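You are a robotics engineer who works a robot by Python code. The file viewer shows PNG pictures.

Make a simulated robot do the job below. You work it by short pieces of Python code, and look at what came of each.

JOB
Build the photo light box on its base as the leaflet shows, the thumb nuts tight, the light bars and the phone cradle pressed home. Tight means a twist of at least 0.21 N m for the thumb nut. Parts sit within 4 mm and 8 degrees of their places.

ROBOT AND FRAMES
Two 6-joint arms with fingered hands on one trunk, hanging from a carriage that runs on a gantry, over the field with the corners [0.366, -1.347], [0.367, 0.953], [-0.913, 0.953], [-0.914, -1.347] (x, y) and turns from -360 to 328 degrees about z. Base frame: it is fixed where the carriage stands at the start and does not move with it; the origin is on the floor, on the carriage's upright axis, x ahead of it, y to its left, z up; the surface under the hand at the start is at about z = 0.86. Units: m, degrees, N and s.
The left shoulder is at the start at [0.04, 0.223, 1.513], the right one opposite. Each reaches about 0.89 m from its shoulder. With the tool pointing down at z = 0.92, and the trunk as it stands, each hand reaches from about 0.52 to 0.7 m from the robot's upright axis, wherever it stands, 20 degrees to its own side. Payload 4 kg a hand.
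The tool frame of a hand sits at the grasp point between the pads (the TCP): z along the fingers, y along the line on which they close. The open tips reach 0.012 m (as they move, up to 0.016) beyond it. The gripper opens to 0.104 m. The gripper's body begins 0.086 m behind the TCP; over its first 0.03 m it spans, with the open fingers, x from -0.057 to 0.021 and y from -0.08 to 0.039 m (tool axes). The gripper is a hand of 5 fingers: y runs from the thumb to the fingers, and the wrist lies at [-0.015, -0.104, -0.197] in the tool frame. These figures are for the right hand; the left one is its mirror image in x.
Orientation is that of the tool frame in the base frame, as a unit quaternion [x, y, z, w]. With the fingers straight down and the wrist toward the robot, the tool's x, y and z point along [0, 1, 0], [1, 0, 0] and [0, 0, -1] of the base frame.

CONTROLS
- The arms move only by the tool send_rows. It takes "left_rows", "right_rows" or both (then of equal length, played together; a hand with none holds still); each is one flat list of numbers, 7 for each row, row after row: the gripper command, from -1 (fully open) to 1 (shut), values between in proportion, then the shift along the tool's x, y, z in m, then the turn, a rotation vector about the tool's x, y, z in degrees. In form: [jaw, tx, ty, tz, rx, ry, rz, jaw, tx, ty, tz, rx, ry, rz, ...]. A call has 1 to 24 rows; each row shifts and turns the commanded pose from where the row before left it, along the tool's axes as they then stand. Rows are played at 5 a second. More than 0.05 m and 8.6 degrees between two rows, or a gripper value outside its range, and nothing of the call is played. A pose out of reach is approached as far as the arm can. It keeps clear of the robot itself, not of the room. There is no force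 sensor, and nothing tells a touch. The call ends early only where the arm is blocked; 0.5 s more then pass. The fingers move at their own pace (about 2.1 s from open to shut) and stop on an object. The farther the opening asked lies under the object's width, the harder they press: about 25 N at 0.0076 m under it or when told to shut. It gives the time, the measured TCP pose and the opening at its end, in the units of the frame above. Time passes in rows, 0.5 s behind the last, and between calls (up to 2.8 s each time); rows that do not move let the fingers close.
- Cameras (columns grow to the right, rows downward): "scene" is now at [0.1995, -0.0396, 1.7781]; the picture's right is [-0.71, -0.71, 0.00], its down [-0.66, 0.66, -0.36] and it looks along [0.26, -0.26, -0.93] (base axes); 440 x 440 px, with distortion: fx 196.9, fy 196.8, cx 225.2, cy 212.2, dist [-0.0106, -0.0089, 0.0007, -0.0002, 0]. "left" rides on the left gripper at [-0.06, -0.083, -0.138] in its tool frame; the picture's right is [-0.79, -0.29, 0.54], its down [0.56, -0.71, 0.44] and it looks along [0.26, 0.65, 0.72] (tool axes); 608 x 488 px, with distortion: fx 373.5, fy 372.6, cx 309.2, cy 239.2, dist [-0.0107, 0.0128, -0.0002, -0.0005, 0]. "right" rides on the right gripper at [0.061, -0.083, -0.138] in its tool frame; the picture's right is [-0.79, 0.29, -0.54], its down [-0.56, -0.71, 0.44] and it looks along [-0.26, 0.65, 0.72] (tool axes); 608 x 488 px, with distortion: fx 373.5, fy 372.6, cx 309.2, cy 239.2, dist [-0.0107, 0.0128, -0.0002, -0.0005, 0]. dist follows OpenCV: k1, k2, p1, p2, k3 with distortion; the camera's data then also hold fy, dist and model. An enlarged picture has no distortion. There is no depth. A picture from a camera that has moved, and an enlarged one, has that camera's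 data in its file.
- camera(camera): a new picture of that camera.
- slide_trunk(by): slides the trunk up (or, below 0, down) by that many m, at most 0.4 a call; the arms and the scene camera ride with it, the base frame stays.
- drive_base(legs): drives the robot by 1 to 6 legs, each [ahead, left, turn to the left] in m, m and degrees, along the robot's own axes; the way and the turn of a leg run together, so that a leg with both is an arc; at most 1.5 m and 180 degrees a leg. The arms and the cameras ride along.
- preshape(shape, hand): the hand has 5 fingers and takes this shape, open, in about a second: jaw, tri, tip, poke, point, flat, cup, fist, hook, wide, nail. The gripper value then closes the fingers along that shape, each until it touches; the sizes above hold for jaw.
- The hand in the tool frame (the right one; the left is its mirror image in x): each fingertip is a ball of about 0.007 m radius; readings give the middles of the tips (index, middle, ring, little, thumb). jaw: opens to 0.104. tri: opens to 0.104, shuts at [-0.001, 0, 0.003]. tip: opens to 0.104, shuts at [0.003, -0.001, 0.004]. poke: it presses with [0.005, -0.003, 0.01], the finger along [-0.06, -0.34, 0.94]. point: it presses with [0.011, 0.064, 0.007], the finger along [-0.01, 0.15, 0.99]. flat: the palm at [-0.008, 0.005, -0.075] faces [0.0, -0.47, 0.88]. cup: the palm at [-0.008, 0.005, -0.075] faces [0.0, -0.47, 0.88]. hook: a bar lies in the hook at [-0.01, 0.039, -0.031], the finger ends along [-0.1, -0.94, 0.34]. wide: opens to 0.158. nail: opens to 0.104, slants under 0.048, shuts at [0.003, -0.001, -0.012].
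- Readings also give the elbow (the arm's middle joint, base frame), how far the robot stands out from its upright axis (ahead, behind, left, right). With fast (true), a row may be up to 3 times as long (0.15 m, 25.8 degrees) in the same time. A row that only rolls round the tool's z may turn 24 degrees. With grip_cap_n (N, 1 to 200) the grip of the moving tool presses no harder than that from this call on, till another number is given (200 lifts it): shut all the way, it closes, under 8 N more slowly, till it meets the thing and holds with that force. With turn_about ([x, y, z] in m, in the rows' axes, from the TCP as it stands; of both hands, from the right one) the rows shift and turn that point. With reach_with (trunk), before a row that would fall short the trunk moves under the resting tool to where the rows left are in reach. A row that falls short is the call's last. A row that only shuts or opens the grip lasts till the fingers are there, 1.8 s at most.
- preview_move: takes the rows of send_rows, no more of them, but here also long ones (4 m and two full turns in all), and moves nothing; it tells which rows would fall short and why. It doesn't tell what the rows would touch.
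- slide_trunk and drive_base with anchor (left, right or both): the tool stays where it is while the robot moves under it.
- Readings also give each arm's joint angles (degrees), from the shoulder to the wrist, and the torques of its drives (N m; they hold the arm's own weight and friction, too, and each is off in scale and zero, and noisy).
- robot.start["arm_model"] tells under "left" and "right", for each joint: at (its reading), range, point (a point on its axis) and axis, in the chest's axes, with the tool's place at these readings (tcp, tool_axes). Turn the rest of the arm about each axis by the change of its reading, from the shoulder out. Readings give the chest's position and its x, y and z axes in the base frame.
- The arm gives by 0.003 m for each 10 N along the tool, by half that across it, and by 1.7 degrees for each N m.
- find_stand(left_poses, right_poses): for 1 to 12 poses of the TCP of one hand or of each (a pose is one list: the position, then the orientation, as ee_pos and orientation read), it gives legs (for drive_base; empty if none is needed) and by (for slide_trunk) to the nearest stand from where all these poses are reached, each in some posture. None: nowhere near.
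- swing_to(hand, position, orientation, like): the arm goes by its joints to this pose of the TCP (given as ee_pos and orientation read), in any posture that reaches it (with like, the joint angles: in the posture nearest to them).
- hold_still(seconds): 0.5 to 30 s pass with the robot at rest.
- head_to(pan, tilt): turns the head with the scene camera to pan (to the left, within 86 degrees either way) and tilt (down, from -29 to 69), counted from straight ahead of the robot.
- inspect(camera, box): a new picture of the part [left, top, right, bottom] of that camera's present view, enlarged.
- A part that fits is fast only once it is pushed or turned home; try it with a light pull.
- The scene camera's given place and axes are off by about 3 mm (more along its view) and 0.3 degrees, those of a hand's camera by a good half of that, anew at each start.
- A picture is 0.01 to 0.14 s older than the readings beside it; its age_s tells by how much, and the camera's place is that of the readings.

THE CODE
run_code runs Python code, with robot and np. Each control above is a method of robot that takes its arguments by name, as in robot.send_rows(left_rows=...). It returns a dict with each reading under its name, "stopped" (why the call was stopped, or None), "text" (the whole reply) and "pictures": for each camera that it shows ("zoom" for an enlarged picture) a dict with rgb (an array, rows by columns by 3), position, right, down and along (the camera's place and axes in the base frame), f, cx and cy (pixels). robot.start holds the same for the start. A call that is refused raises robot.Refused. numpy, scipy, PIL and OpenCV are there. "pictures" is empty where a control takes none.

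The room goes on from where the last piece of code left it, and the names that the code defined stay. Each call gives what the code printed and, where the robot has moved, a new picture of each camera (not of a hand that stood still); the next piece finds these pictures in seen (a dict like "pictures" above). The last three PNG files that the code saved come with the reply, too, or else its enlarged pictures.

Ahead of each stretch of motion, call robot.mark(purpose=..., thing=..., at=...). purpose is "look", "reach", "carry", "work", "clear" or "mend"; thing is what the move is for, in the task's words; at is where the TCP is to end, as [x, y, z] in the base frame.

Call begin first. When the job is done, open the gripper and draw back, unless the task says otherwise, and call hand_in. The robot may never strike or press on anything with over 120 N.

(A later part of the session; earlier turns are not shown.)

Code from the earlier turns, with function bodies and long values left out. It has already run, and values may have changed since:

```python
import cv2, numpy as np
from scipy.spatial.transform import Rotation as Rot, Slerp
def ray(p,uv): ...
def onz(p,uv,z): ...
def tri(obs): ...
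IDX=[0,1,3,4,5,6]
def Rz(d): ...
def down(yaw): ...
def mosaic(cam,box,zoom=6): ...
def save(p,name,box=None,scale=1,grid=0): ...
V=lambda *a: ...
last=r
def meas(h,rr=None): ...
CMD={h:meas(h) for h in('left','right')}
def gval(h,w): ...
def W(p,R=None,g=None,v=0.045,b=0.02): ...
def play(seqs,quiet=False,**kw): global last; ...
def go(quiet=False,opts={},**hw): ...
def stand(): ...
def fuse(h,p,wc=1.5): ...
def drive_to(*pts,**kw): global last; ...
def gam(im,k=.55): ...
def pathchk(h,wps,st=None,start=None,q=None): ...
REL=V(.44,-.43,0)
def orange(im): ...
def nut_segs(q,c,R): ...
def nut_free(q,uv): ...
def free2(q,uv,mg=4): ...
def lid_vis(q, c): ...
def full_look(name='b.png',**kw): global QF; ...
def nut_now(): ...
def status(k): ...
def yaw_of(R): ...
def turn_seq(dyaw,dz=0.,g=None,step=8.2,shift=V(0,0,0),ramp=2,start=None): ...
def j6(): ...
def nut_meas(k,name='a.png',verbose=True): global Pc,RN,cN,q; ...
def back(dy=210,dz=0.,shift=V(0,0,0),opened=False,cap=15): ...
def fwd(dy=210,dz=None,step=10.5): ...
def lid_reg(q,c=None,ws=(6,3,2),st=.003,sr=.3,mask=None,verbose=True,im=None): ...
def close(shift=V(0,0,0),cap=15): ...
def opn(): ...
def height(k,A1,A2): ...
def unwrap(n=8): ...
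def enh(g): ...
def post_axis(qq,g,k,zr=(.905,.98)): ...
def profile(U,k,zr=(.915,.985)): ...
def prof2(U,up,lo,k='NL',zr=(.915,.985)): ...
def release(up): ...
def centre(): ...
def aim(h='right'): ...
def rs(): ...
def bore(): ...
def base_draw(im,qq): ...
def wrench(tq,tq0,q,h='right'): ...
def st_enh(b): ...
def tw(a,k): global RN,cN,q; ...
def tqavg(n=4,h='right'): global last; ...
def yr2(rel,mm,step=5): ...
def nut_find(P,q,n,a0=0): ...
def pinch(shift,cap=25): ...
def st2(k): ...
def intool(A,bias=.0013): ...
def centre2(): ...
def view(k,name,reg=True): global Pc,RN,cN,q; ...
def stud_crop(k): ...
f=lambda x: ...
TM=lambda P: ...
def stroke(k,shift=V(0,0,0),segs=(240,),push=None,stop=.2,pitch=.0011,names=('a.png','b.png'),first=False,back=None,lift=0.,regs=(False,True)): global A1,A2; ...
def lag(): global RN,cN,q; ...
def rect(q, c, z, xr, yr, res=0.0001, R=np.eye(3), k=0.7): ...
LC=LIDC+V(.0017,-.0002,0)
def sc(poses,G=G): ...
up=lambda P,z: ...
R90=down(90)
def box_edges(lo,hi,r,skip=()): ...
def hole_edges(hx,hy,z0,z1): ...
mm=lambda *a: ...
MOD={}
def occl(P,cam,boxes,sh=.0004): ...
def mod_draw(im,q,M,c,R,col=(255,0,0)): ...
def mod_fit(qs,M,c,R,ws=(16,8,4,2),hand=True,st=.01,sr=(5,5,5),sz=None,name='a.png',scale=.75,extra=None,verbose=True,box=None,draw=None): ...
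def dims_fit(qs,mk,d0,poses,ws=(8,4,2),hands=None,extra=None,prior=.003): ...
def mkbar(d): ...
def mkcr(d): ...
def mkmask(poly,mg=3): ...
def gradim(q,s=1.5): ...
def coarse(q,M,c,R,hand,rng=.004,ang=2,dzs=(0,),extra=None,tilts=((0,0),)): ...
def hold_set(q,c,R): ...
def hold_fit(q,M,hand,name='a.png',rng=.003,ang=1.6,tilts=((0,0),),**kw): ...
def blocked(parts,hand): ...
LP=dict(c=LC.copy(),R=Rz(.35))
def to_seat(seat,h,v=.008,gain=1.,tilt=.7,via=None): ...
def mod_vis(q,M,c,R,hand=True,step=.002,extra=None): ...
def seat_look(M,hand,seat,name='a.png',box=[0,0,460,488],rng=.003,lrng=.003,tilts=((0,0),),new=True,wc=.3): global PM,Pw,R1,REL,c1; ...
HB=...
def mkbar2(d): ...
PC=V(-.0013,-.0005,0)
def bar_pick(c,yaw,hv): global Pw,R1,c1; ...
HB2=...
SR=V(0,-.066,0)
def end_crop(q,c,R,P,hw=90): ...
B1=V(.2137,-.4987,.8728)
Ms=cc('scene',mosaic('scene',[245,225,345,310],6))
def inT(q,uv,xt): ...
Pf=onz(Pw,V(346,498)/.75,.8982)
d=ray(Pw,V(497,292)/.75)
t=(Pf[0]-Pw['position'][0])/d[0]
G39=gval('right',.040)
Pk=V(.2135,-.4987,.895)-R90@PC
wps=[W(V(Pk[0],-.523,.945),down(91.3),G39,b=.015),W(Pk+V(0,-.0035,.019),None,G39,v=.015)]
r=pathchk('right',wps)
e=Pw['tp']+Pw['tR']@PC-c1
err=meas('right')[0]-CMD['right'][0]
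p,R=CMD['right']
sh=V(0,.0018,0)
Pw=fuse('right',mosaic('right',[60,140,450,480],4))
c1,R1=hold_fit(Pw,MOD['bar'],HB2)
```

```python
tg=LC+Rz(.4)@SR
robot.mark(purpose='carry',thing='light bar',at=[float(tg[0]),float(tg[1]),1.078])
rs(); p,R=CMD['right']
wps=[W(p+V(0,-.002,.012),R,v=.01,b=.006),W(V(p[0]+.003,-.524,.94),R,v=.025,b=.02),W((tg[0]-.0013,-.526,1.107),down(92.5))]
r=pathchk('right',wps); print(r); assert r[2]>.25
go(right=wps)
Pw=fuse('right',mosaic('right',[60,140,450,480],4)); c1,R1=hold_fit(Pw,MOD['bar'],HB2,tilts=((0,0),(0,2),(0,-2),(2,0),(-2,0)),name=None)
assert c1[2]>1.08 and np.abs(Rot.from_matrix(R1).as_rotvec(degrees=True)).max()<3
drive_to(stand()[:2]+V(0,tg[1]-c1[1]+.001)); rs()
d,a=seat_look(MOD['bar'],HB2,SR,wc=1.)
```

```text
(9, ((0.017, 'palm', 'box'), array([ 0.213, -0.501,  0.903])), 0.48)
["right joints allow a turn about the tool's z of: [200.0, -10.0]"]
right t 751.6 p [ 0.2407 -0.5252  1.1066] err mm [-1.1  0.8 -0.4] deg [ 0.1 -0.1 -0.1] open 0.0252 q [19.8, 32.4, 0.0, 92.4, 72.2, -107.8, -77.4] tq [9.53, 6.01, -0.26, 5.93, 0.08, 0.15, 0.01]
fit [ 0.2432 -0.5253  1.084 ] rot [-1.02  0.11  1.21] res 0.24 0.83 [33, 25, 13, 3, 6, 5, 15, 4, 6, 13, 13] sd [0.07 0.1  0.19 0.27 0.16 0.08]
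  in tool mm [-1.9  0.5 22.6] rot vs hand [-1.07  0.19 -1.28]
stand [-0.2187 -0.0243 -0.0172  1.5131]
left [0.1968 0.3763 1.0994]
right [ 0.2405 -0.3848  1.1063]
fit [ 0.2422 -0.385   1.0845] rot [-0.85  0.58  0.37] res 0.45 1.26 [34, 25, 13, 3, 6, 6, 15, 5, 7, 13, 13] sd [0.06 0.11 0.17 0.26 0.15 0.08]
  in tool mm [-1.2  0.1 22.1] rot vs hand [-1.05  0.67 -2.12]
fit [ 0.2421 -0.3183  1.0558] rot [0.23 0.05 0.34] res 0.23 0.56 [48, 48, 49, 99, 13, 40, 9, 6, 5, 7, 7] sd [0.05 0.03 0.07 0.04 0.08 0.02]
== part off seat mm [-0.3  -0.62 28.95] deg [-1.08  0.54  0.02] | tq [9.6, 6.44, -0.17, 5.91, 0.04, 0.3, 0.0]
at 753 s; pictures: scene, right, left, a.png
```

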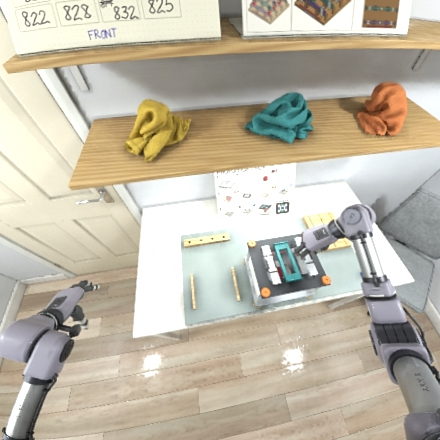

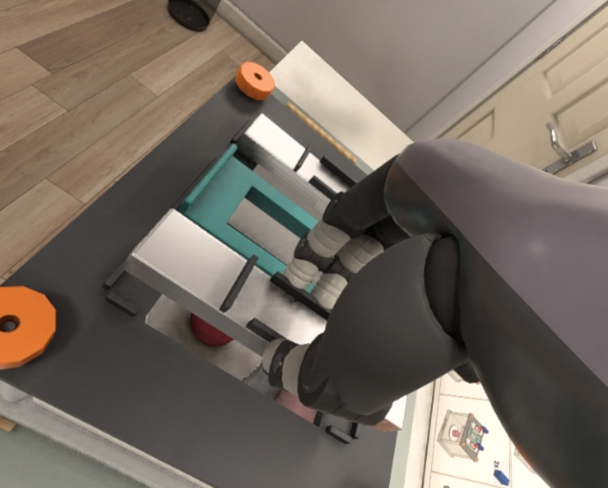

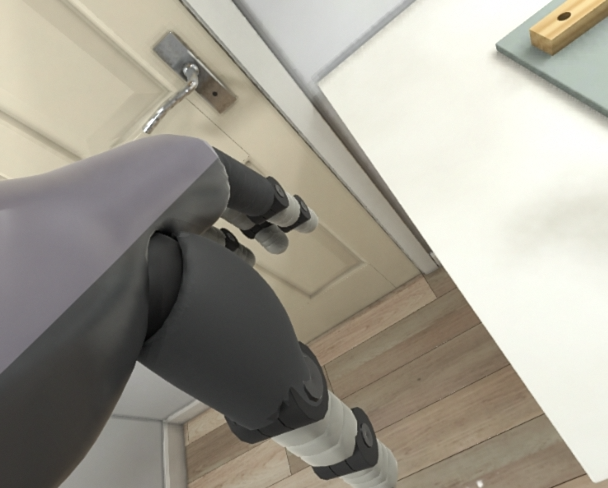

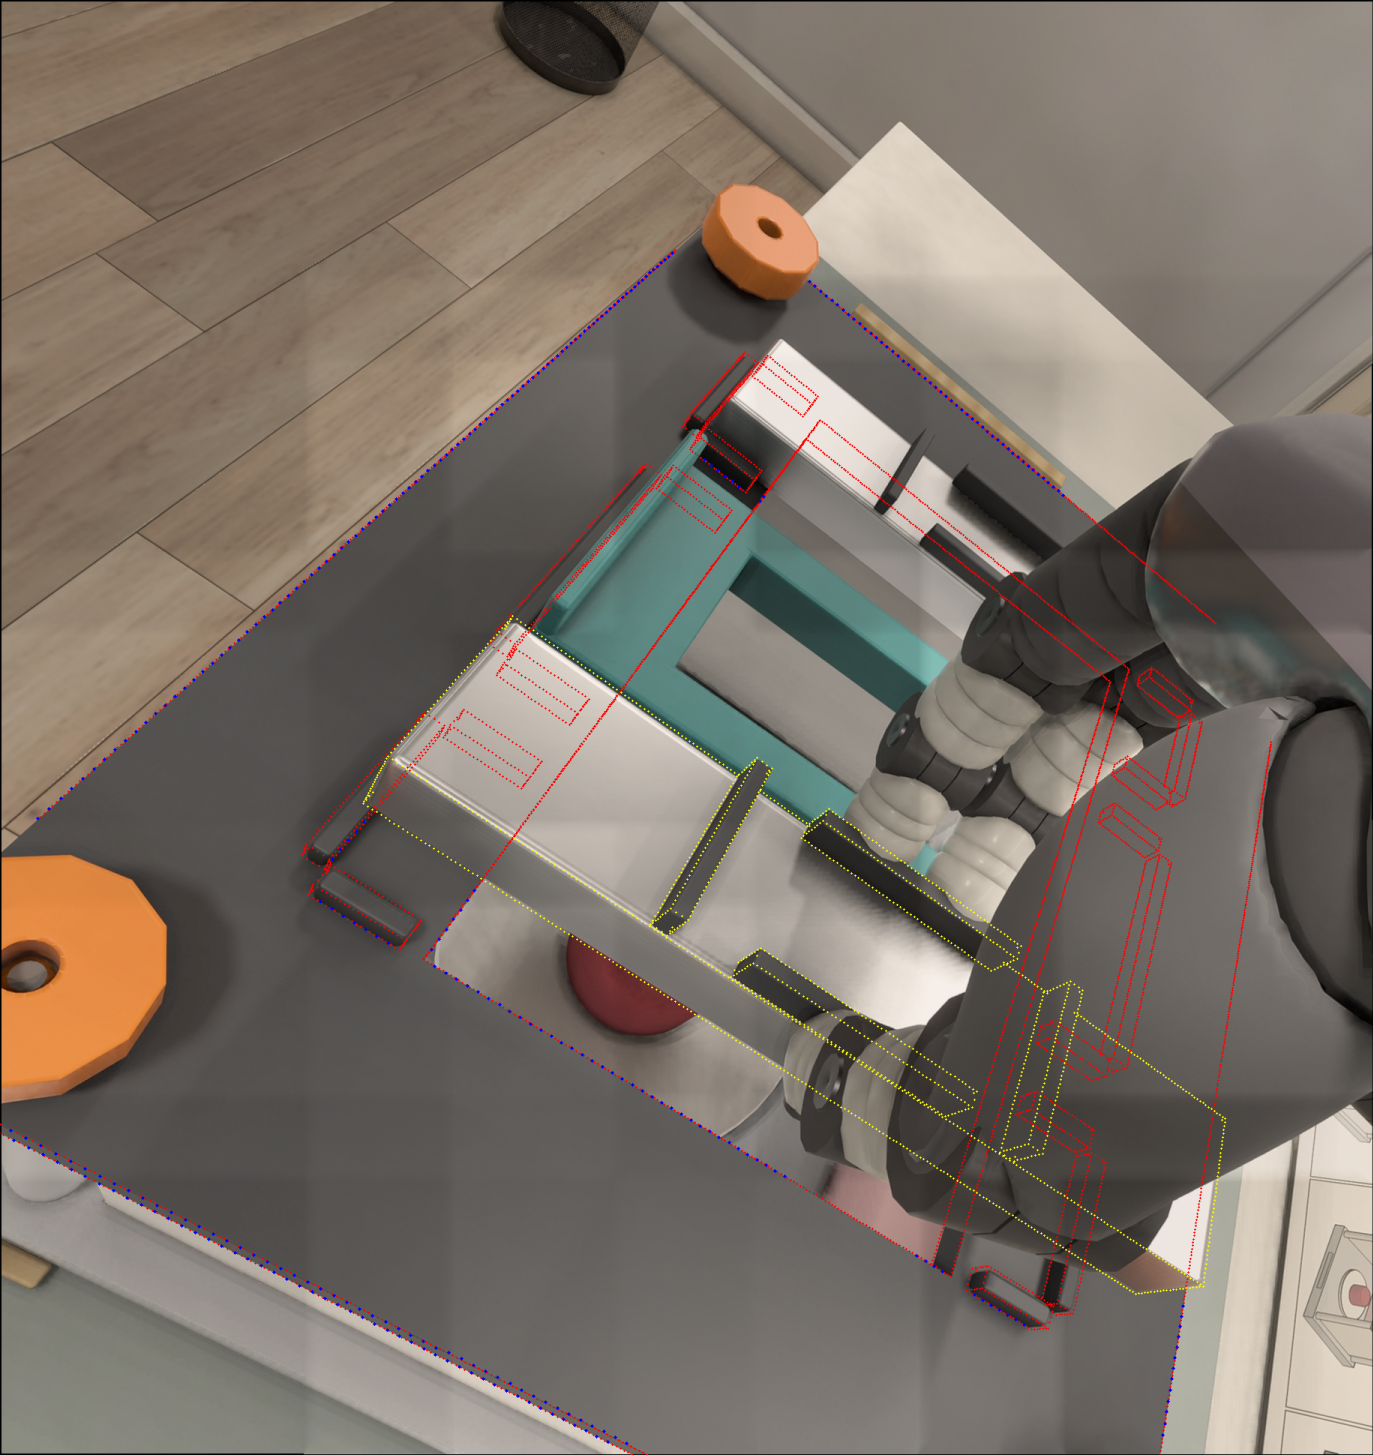

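```python
BIAS=(V(-.0004,-.0006,.0009),V(-.4,.35,.28))
def unbias():
    global REL,c1,R1
    d,a=REL; c1=c1-LP['R']@BIAS[0]; R1=Rot.from_rotvec(-BIAS[1],degrees=True).as_matrix()@R1; REL=(d-BIAS[0],a-BIAS[1]); print('   unbiased',(REL[0]*1000).round(2),REL[1].round(2))
unbias(); to_seat(SR,.0072)
d,a=seat_look(MOD['bar'],HB2,SR,wc=1.); unbias()
```

```text
unbiased [ 0.1  -0.02 28.05] [-0.68  0.19 -0.26]
["right joints allow a turn about the tool's z of: [200.0, -10.0]"]
right t 754.8 p [ 0.2404 -0.3858  1.0859] err mm [-1.4  0.4 -0.3] deg [ 0.1 -0.  -0.3] open 0.0252 q [19.2, 31.4, 0.0, 89.4, 70.9, -106.3, -80.6] tq [9.24, 6.84, -0.15, 6.19, 0.17, 0.22, 0.04]
fit [ 0.2423 -0.3855  1.0644] rot [-0.41  0.44  0.47] res 0.56 1.24 [34, 25, 13, 3, 6, 6, 15, 5, 7, 13, 13] sd [0.07 0.1  0.21 0.27 0.18 0.07]
  in tool mm [-1.2  0.1 22.1] rot vs hand [-1.08  0.62 -2.13]
fit [ 0.2426 -0.3188  1.0561] rot [0.06 0.04 0.44] res 0.24 0.52 [47, 46, 51, 98, 22, 26, 4, 7, 6] sd [0.06 0.03 0.06 0.04 0.08 0.02]
== part off seat mm [-0.89 -0.66  8.33] deg [-0.47  0.41  0.02] | tq [9.24, 6.84, -0.15, 6.19, 0.17, 0.22, 0.04]
   unbiased [-0.49 -0.06  7.43] [-0.07  0.06 -0.26]
at 755 s; pictures: scene, right, a.png
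```

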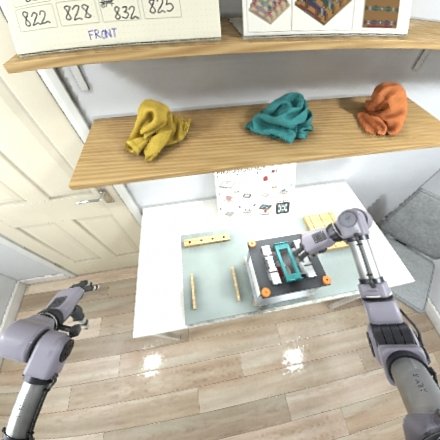

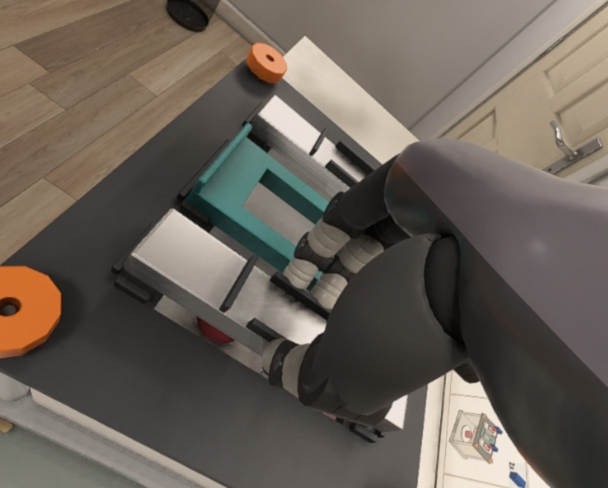

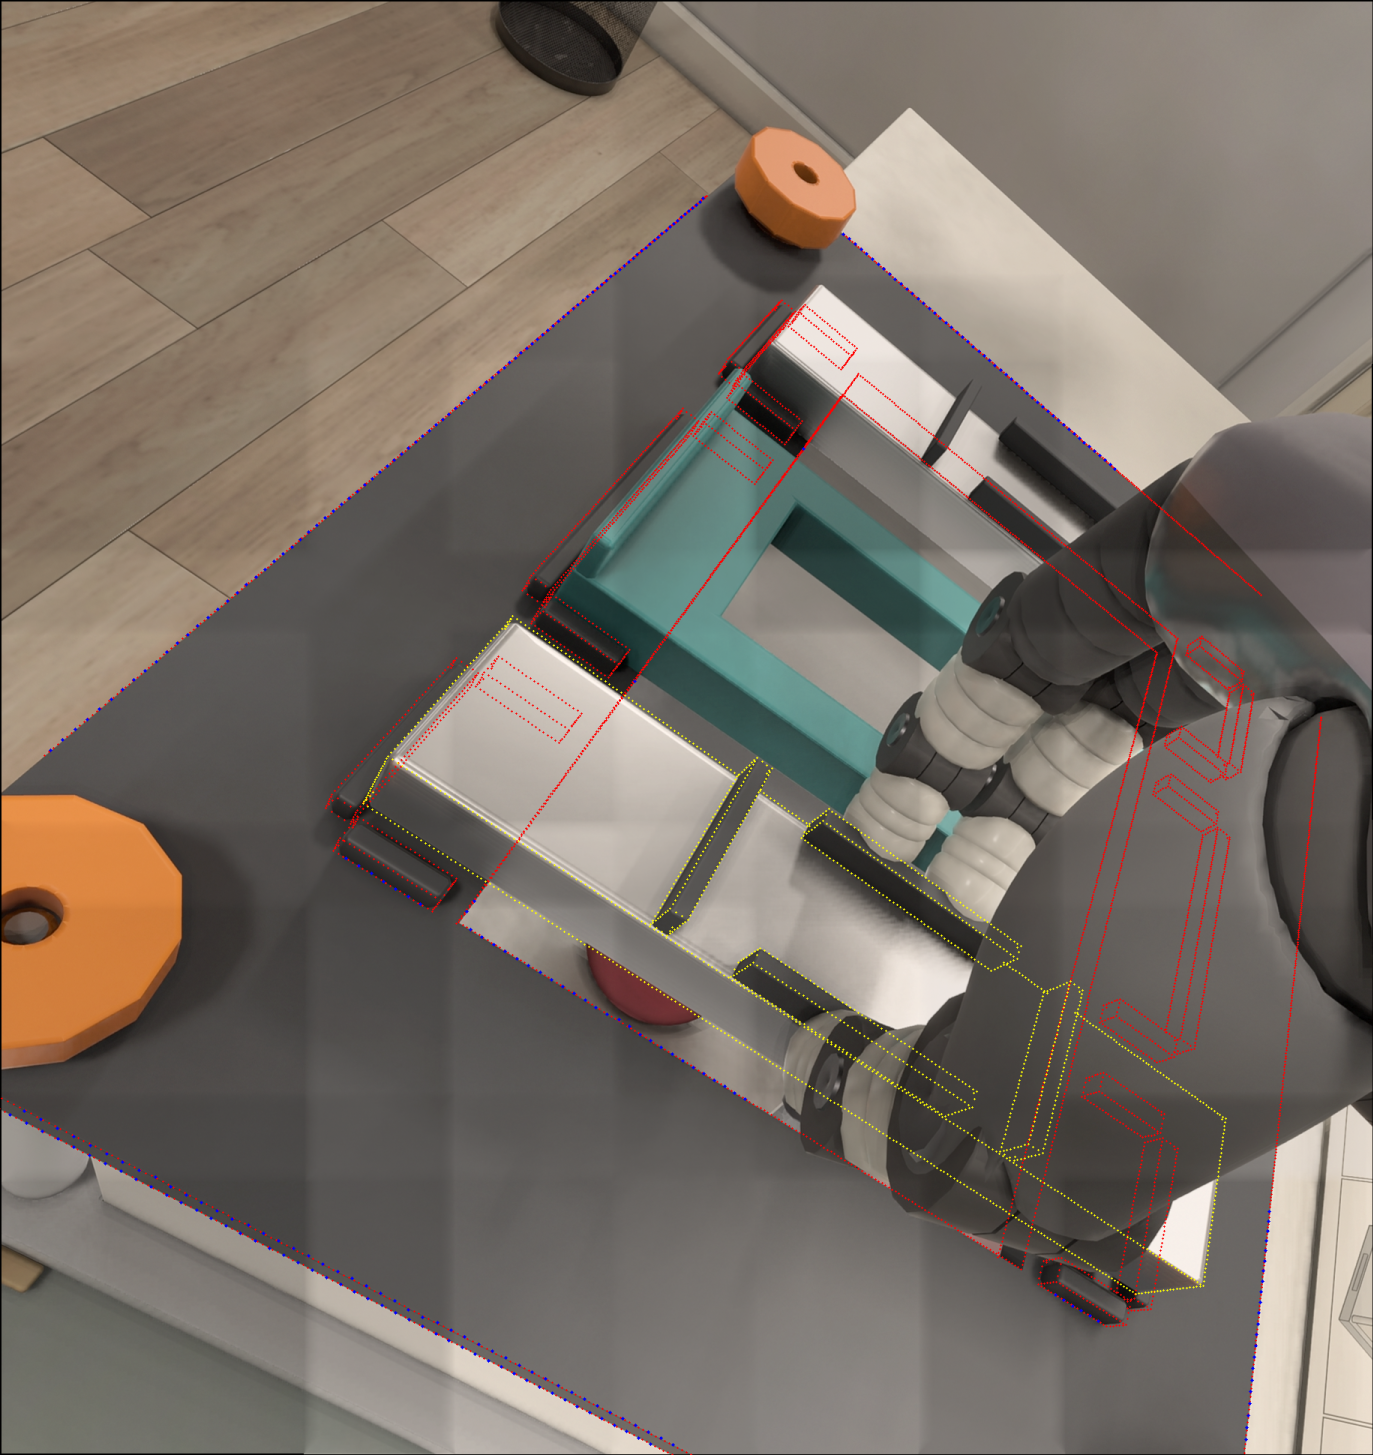

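```python
tq0=np.array(last['right_joint torques'])
p,R=CMD['right']
go(right=[W(p+V(.0004,0,-.0052),Rz(.15)@R,v=.002)])
d,a=seat_look(MOD['bar'],HB2,SR,wc=.5,name=None); unbias(); qj=np.array(last['right_joint angles'])[IDX]; F=wrench(np.array(last['right_joint torques']),tq0,qj); print(F)
assert REL[0][2]<.0032 and abs(REL[1][1])<.6 and np.abs(REL[0][:2]).max()<.0012
tq0=np.array(last['right_joint torques'])
p,R=CMD['right']; p_free=p.copy()
robot.mark(purpose='work',thing='light bar',at=[float(x) for x in p-V(0,0,.003)])
go(right=[W(p+V(0,0,-.0025),R,v=.002,b=0),W(p+V(-.002,.0011,-.0104),R,v=.002)])
print(wrench(np.array(last['right_joint torques']),tq0,qj), np.array(last['right_fingertips'])[[0,1,4]])
d,a=seat_look(MOD['bar'],HB2,SR,wc=.001); unbias(); zs=Pw['tp'][2]; print(Pw['tp']); IMA=dict(Pw); LPA=dict(LP)
```

```text
["right joints allow a turn about the tool's z of: [200.0, -10.0]"]
right t 755.9 p [ 0.2408 -0.386   1.0818] err mm [-1.4  0.2  0.8] deg [0.2 0.1 0.1] open 0.0221 q [19.4, 30.8, 0.0, 88.4, 70.1, -106.4, -81.8] tq [9.51, 6.09, -0.51, 6.23, 0.13, 0.2, 0.07]
fit [ 0.2426 -0.3856  1.0592] rot [-0.97  0.69 -0.  ] res 0.51 1.23 [35, 25, 13, 4, 6, 6, 15, 5, 7, 13, 13] sd [0.06 0.1  0.16 0.27 0.13 0.08]
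  in tool mm [-1.  -0.1 22.4] rot vs hand [-1.69  0.84 -2.98]
fit [ 0.2431 -0.3189  1.0564] rot [0.13 0.07 0.33] res 0.23 0.51 [46, 46, 50, 98, 24, 25, 5, 7, 7, 5] sd [0.06 0.03 0.05 0.03 0.07 0.02]
== part off seat mm [-0.84 -0.77  2.99] deg [-1.1   0.62 -0.34] | tq [9.51, 6.09, -0.51, 6.23, 0.13, 0.2, 0.07]
   unbiased [-0.44 -0.17  2.09] [-0.7   0.27 -0.62]
(array([-0.05,  0.3 , -0.06, -0.03]), array([0.41, 0.45, 0.83, 0.05]))
["right joints allow a turn about the tool's z of: [210.0, -10.0]"]
right t 757.2 p [ 0.2406 -0.3846  1.0777] err mm [0.4 0.5 7.1] deg [ 0.3 -0.1  0.2] open 0.0221 q [19.1, 30.6, 0.0, 88.1, 69.9, -105.9, -82.4] tq [5.28, 5.09, -0.38, 1.56, -0.93, 0.65, -0.27]
(array([  3.02,  -1.53, -15.17,   0.09]), array([0.41, 0.45, 0.83, 0.05])) [[ 0.0063  0.0192  0.0028]
 [-0.0094  0.018   0.0027]
 [ 0.0013 -0.0161  0.0022]]
fit [ 0.2425 -0.3845  1.0563] rot [-0.33  0.45  0.2 ] res 0.55 1.35 [35, 25, 13, 4, 6, 6, 15, 5, 7, 13, 13] sd [0.05 0.13 0.17 0.26 0.14 0.11]
  in tool mm [-0.8 -0.3 21.1] rot vs hand [-1.25  0.85 -2.93]
fit [ 0.2424 -0.3177  1.0551] rot [0.2  0.09 0.44] res 0.24 0.52 [46, 46, 51, 98, 23, 24, 3, 7, 7, 5] sd [0.06 0.03 0.05 0.03 0.07 0.02]
== part off seat mm [-0.47 -0.85  1.47] deg [-0.52  0.35 -0.24] | tq [5.28, 5.09, -0.38, 1.56, -0.93, 0.65, -0.27]
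   unbiased [-0.07 -0.25  0.57] [-0.12  0.   -0.52]
[ 0.2415 -0.3846  1.0774]
at 757 s; pictures: scene, right, a.png
```

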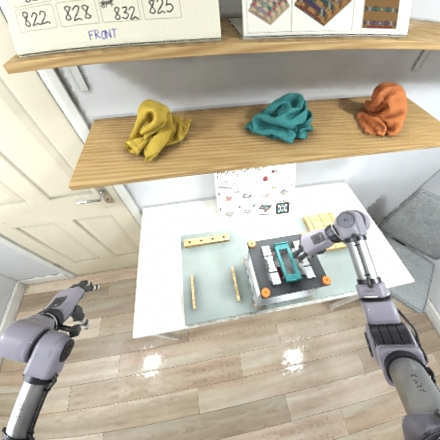

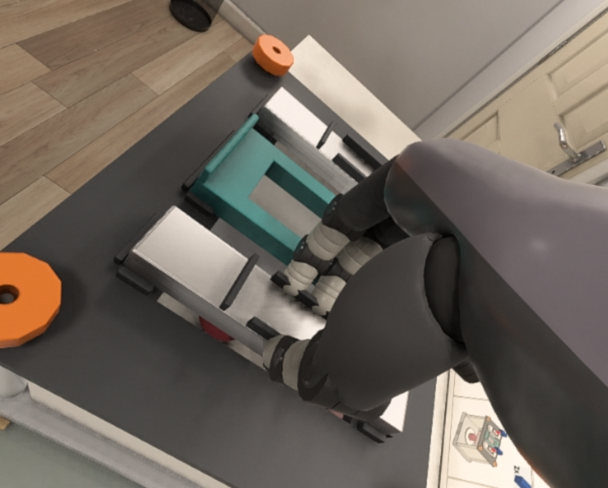

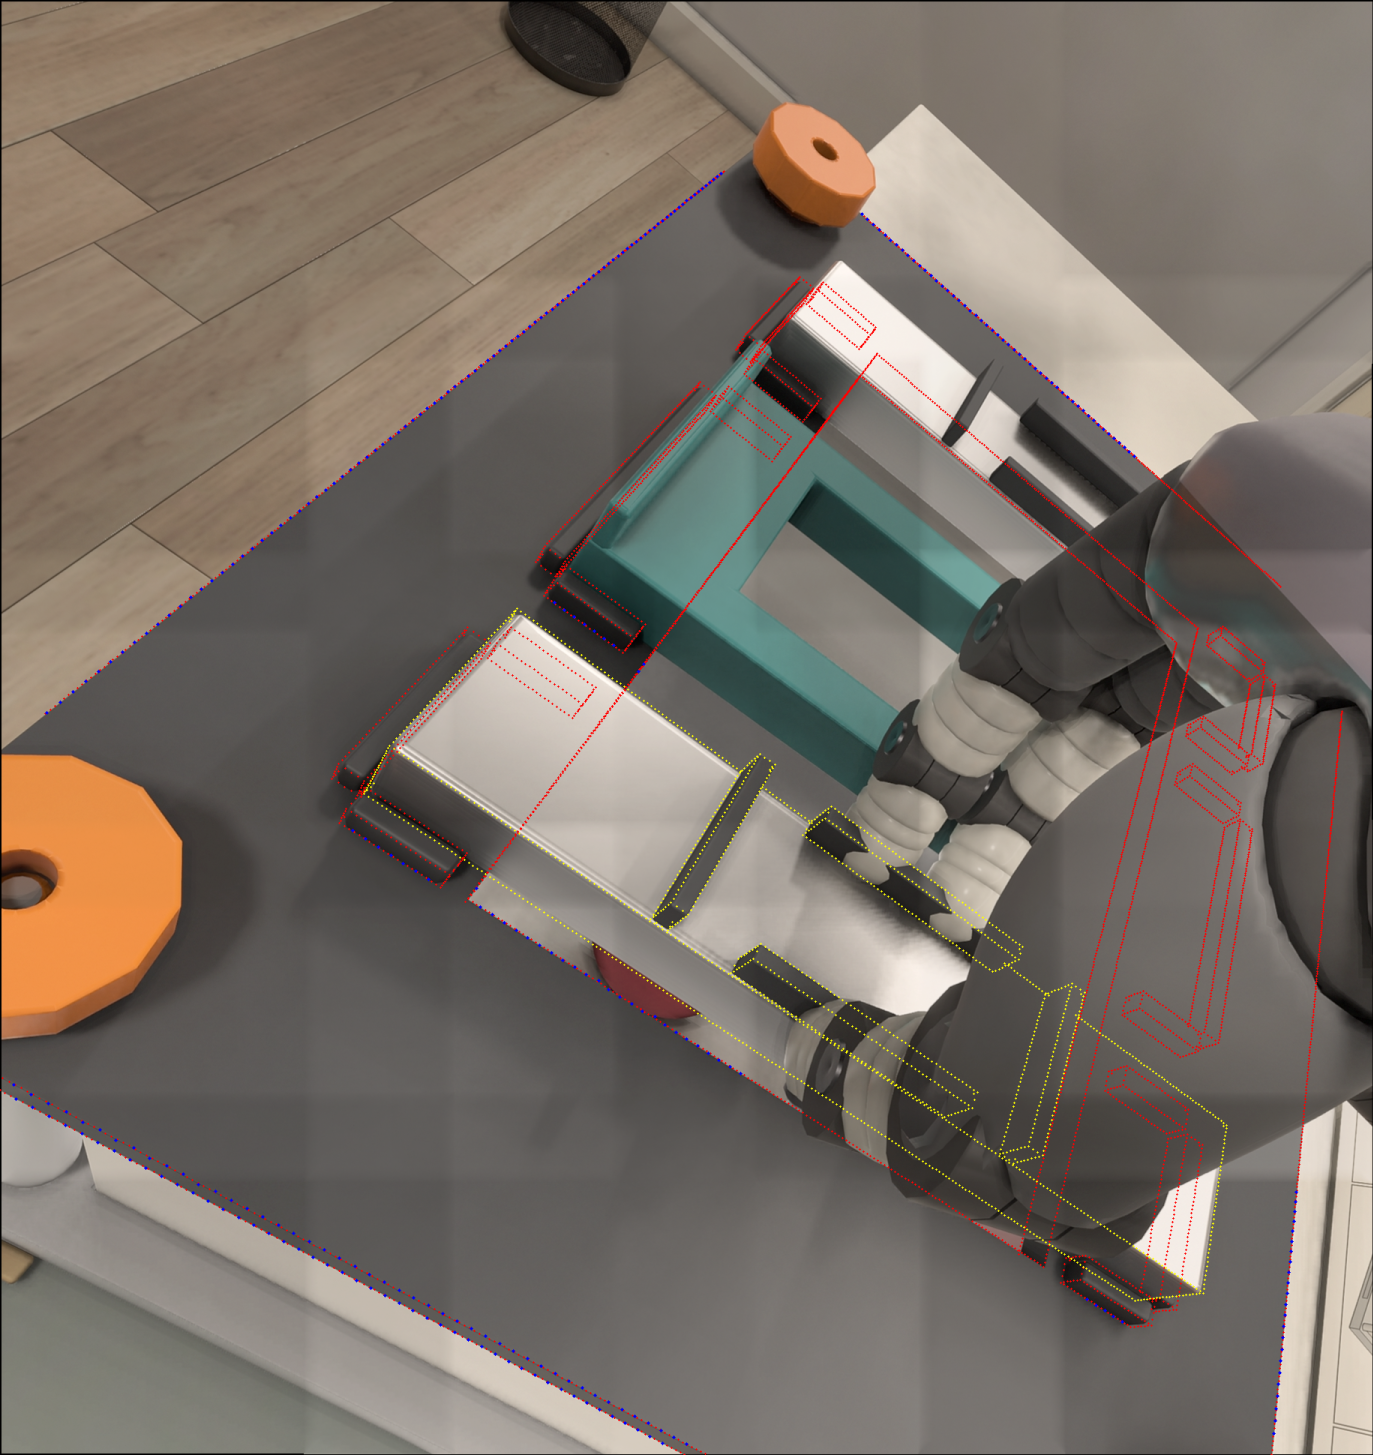

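```python
rs(); p,R=CMD['right']
go(right=[W(V(p_free[0]-.0005,p_free[1]+.0003,zs+.0048),R,v=.003)])
print(wrench(np.array(last['right_joint torques']),tq0,qj))
d,a=seat_look(MOD['bar'],HB2,SR,wc=.001,name=None); print(Pw['tp'])
save(np.hstack([end_crop(IMA,LPA['c'],LPA['R'],V(-.068,-.080,.008)),end_crop(Pw,LP['c'],LP['R'],V(-.068,-.080,.008))]),'b.png')
save(np.hstack([end_crop(IMA,LPA['c'],LPA['R'],V(.068,-.080,.008)),end_crop(Pw,LP['c'],LP['R'],V(.068,-.080,.008))]),'c.png')
```

```text
["right joints allow a turn about the tool's z of: [200.0, -10.0]"]
right t 758.6 p [ 0.2409 -0.3856  1.0821] err mm [-0.8  0.3 -0.1] deg [0.  0.2 0.2] open 0.0218 q [19.4, 30.9, 0.0, 88.6, 70.2, -106.5, -81.6] tq [10.27, 6.18, -0.29, 6.4, 0.25, 0.08, 0.04]
(array([-0.32,  0.02,  1.58,  0.07]), array([0.41, 0.45, 0.83, 0.05]))
fit [ 0.2423 -0.3854  1.0599] rot [-0.84  1.85  1.27] res 0.52 1.36 [34, 25, 13, 3, 6, 6, 15, 4, 6, 13, 13] sd [0.06 0.1  0.17 0.27 0.14 0.07]
  in tool mm [-1.2 -0.4 22.5] rot vs hand [-1.46  1.96 -1.79]
fit [ 0.2423 -0.3183  1.0562] rot [0.07 0.11 0.46] res 0.24 0.5 [46, 46, 50, 98, 23, 25, 5, 7, 7, 5] sd [0.06 0.03 0.05 0.03 0.07 0.02]
== part off seat mm [-0.57 -1.09  3.81] deg [-0.91  1.75  0.8 ] | tq [10.27, 6.18, -0.29, 6.4, 0.25, 0.08, 0.04]
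[ 0.241  -0.3853  1.0824]
at 759 s; pictures: scene, right, b.png, c.png
```

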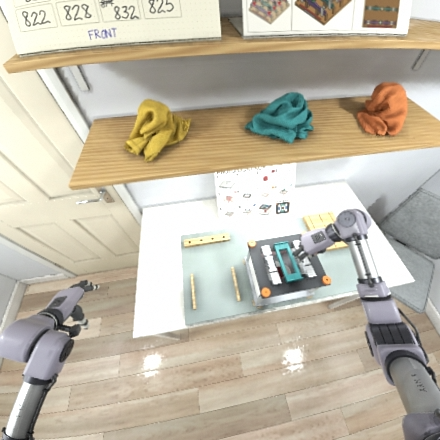

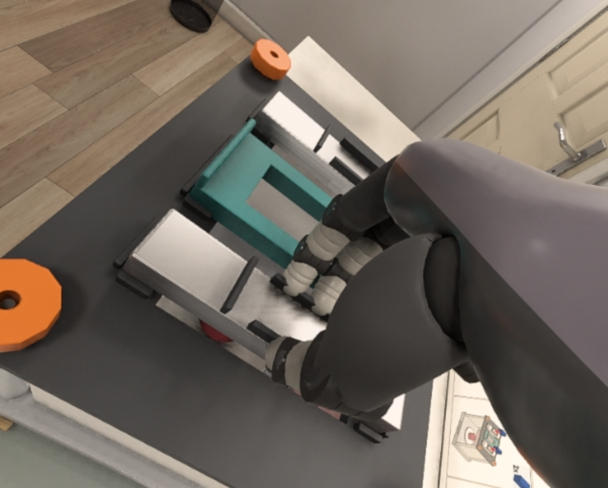

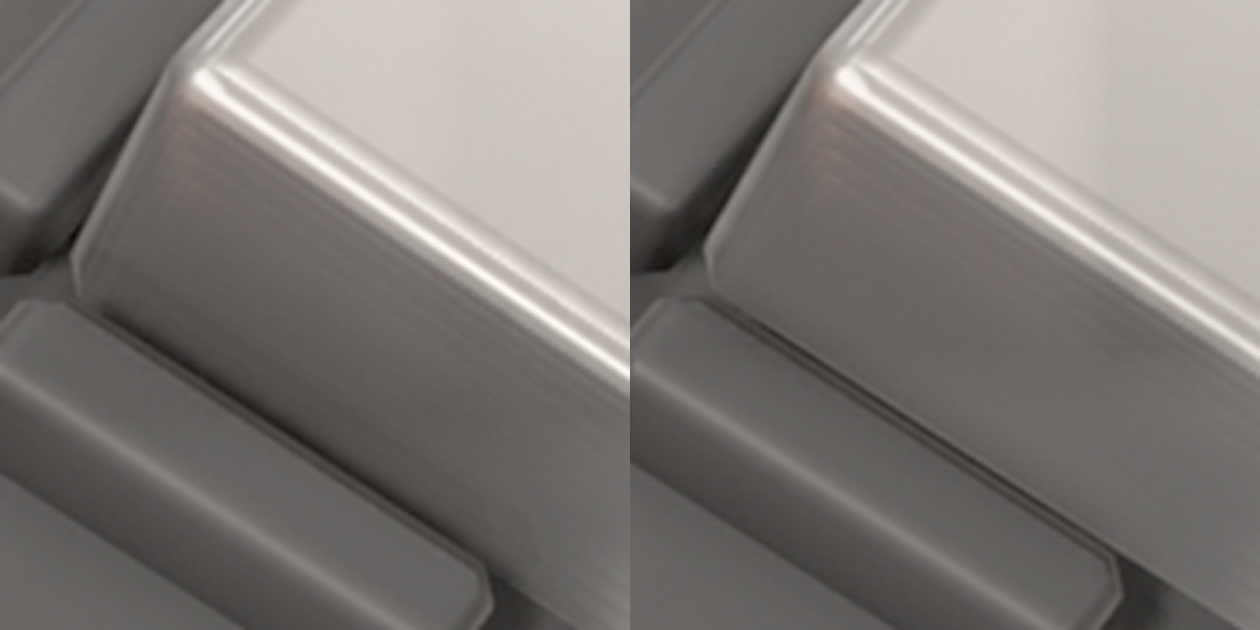

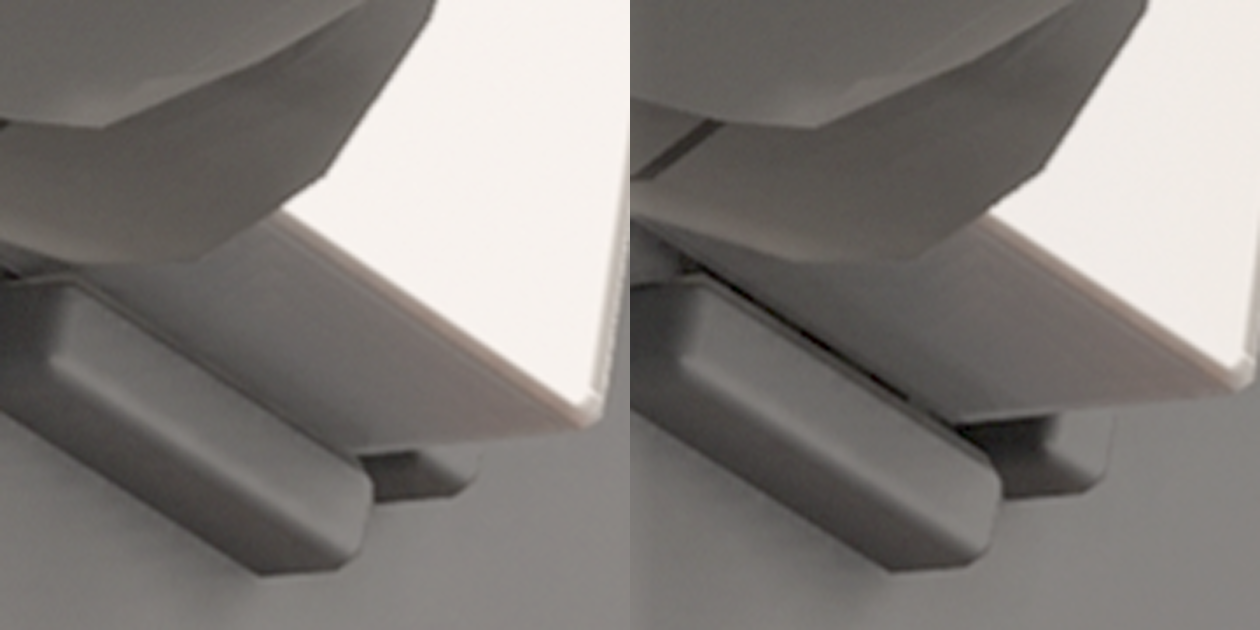

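```python
import inspect as _insp
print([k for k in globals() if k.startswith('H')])
d,a=seat_look(MOD['bar'],HB2,SR,wc=.001)
print(meas('right'),aim(),last['right_opening'] if 'right_opening' in last else list(last.keys()))
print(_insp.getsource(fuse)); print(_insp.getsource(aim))
im=np.hstack([end_crop(Pw,LP['c'],LP['R'],SR+V(-.075,0,.005)),end_crop(Pw,LP['c'],LP['R'],SR+V(.075,0,.005))]) if False else None
print(MOD['bar'])
```

```text
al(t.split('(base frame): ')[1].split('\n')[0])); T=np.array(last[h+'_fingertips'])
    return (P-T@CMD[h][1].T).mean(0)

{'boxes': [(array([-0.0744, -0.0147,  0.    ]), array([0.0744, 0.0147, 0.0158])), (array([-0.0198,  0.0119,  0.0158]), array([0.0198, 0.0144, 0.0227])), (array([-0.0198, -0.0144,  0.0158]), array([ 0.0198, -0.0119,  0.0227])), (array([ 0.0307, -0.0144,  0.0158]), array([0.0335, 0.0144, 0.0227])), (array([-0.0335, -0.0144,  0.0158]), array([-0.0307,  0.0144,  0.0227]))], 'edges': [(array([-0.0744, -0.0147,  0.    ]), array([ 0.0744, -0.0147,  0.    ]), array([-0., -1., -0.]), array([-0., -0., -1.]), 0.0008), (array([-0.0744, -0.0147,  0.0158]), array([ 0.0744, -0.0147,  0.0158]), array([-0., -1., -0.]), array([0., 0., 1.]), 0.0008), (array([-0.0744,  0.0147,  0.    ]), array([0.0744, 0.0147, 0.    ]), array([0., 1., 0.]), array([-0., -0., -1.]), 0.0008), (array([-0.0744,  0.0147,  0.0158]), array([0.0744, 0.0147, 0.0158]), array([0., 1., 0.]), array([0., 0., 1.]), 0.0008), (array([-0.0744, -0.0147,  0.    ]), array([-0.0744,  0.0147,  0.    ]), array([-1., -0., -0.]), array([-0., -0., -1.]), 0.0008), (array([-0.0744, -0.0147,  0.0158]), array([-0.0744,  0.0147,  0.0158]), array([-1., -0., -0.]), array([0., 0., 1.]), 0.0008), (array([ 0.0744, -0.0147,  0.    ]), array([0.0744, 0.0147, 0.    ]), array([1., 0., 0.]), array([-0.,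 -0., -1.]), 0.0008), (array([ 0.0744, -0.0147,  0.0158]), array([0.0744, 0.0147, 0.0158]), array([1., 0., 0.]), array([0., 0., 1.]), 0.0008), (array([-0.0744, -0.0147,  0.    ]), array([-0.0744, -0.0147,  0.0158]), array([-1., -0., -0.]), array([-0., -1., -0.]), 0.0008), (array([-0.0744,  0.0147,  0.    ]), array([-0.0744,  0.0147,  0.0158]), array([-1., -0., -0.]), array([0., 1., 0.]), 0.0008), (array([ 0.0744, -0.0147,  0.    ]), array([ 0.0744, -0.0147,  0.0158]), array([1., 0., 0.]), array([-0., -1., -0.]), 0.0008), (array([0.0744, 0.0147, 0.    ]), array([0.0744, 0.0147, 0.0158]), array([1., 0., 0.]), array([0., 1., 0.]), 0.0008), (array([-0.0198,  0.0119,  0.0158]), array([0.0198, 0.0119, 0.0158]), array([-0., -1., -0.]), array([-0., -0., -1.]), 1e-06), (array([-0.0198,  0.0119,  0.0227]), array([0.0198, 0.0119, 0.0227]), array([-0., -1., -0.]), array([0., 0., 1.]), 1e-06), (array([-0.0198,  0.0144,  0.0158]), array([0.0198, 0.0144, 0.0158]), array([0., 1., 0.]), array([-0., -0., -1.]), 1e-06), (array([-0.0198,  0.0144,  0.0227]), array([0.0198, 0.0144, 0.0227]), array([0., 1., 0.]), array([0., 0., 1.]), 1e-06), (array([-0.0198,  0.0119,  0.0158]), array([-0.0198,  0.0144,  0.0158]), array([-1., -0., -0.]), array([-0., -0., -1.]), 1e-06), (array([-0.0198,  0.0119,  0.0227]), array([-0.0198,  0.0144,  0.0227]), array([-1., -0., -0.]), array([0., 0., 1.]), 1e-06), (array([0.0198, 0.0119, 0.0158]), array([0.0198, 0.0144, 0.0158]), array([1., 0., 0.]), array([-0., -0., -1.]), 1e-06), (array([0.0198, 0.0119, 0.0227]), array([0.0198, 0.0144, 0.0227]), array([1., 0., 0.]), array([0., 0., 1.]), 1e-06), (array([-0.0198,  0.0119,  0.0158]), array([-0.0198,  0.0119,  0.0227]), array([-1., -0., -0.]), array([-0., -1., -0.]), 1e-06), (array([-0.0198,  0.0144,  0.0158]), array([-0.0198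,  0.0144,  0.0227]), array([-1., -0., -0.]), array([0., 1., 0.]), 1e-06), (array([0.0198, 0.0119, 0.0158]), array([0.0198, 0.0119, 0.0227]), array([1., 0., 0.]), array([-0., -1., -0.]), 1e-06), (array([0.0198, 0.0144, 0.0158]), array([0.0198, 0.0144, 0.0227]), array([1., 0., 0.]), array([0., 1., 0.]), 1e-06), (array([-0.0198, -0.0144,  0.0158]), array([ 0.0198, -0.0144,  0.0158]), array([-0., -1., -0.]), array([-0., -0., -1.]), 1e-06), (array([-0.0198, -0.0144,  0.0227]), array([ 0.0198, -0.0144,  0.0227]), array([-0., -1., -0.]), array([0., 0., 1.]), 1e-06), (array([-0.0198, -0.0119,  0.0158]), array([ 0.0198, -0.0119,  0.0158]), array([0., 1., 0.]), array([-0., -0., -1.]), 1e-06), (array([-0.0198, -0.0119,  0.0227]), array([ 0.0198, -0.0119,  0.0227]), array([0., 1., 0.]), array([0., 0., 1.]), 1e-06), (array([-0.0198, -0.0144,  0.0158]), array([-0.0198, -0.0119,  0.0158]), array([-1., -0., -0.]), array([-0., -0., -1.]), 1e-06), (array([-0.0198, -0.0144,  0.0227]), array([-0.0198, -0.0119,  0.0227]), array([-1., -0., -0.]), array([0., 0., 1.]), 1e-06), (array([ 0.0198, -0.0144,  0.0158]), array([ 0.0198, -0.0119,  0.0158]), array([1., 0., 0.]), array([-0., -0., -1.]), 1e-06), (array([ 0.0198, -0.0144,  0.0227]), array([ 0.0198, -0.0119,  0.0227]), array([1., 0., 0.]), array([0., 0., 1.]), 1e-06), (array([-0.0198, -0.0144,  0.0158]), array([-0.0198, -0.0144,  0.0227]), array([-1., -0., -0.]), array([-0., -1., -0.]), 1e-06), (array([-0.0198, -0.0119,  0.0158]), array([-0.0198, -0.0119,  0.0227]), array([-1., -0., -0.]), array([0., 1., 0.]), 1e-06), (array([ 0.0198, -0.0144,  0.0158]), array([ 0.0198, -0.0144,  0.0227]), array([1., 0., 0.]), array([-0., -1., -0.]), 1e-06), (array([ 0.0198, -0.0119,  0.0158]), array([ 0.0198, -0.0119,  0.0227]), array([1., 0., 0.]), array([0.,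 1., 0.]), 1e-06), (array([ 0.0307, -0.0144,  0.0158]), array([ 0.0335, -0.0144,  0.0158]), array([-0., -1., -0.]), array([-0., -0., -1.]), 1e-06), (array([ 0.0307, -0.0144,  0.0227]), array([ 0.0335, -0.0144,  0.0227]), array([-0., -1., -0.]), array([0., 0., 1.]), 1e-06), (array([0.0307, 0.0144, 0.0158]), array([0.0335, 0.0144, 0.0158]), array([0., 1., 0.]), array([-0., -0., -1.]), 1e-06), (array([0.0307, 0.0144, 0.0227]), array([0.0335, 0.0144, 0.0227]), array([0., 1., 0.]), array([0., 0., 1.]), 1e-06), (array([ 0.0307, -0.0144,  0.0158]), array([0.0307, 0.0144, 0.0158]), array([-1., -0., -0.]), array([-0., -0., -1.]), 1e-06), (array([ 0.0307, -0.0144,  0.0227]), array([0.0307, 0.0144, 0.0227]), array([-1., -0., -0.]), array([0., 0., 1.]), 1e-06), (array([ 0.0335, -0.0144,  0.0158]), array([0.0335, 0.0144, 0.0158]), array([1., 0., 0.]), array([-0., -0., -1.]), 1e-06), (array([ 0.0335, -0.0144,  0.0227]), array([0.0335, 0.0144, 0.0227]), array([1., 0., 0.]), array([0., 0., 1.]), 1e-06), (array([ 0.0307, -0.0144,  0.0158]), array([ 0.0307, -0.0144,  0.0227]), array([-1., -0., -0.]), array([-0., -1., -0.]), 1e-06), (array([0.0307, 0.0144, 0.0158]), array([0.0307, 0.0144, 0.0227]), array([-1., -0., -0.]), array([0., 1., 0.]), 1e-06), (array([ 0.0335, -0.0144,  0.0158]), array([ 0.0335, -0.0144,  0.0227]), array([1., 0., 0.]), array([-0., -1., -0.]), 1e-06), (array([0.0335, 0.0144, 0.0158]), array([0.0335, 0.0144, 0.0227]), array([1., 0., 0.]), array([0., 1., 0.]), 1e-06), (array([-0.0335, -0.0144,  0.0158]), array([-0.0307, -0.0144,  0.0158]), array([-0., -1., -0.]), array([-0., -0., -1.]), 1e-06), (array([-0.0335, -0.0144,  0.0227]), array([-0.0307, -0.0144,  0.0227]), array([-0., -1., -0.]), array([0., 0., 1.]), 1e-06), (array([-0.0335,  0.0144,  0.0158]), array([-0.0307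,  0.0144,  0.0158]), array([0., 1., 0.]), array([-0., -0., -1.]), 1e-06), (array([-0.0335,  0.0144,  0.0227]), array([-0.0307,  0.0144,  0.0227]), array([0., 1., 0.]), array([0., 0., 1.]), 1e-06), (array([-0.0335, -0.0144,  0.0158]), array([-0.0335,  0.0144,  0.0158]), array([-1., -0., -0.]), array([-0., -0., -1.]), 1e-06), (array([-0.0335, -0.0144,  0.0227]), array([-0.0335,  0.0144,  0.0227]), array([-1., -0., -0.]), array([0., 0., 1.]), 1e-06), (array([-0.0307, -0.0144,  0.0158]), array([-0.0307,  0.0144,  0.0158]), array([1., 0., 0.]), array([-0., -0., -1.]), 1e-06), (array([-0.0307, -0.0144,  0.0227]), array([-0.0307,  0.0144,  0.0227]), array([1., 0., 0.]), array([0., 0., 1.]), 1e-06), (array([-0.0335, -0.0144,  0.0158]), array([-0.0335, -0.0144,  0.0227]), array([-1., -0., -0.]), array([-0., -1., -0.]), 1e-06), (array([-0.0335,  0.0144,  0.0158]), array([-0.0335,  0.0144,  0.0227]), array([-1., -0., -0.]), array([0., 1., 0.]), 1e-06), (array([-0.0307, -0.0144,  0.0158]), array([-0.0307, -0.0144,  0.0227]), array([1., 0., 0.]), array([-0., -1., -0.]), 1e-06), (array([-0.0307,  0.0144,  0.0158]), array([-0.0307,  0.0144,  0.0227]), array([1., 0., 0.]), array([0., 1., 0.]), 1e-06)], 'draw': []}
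at 759 s; pictures: scene, a.png
```

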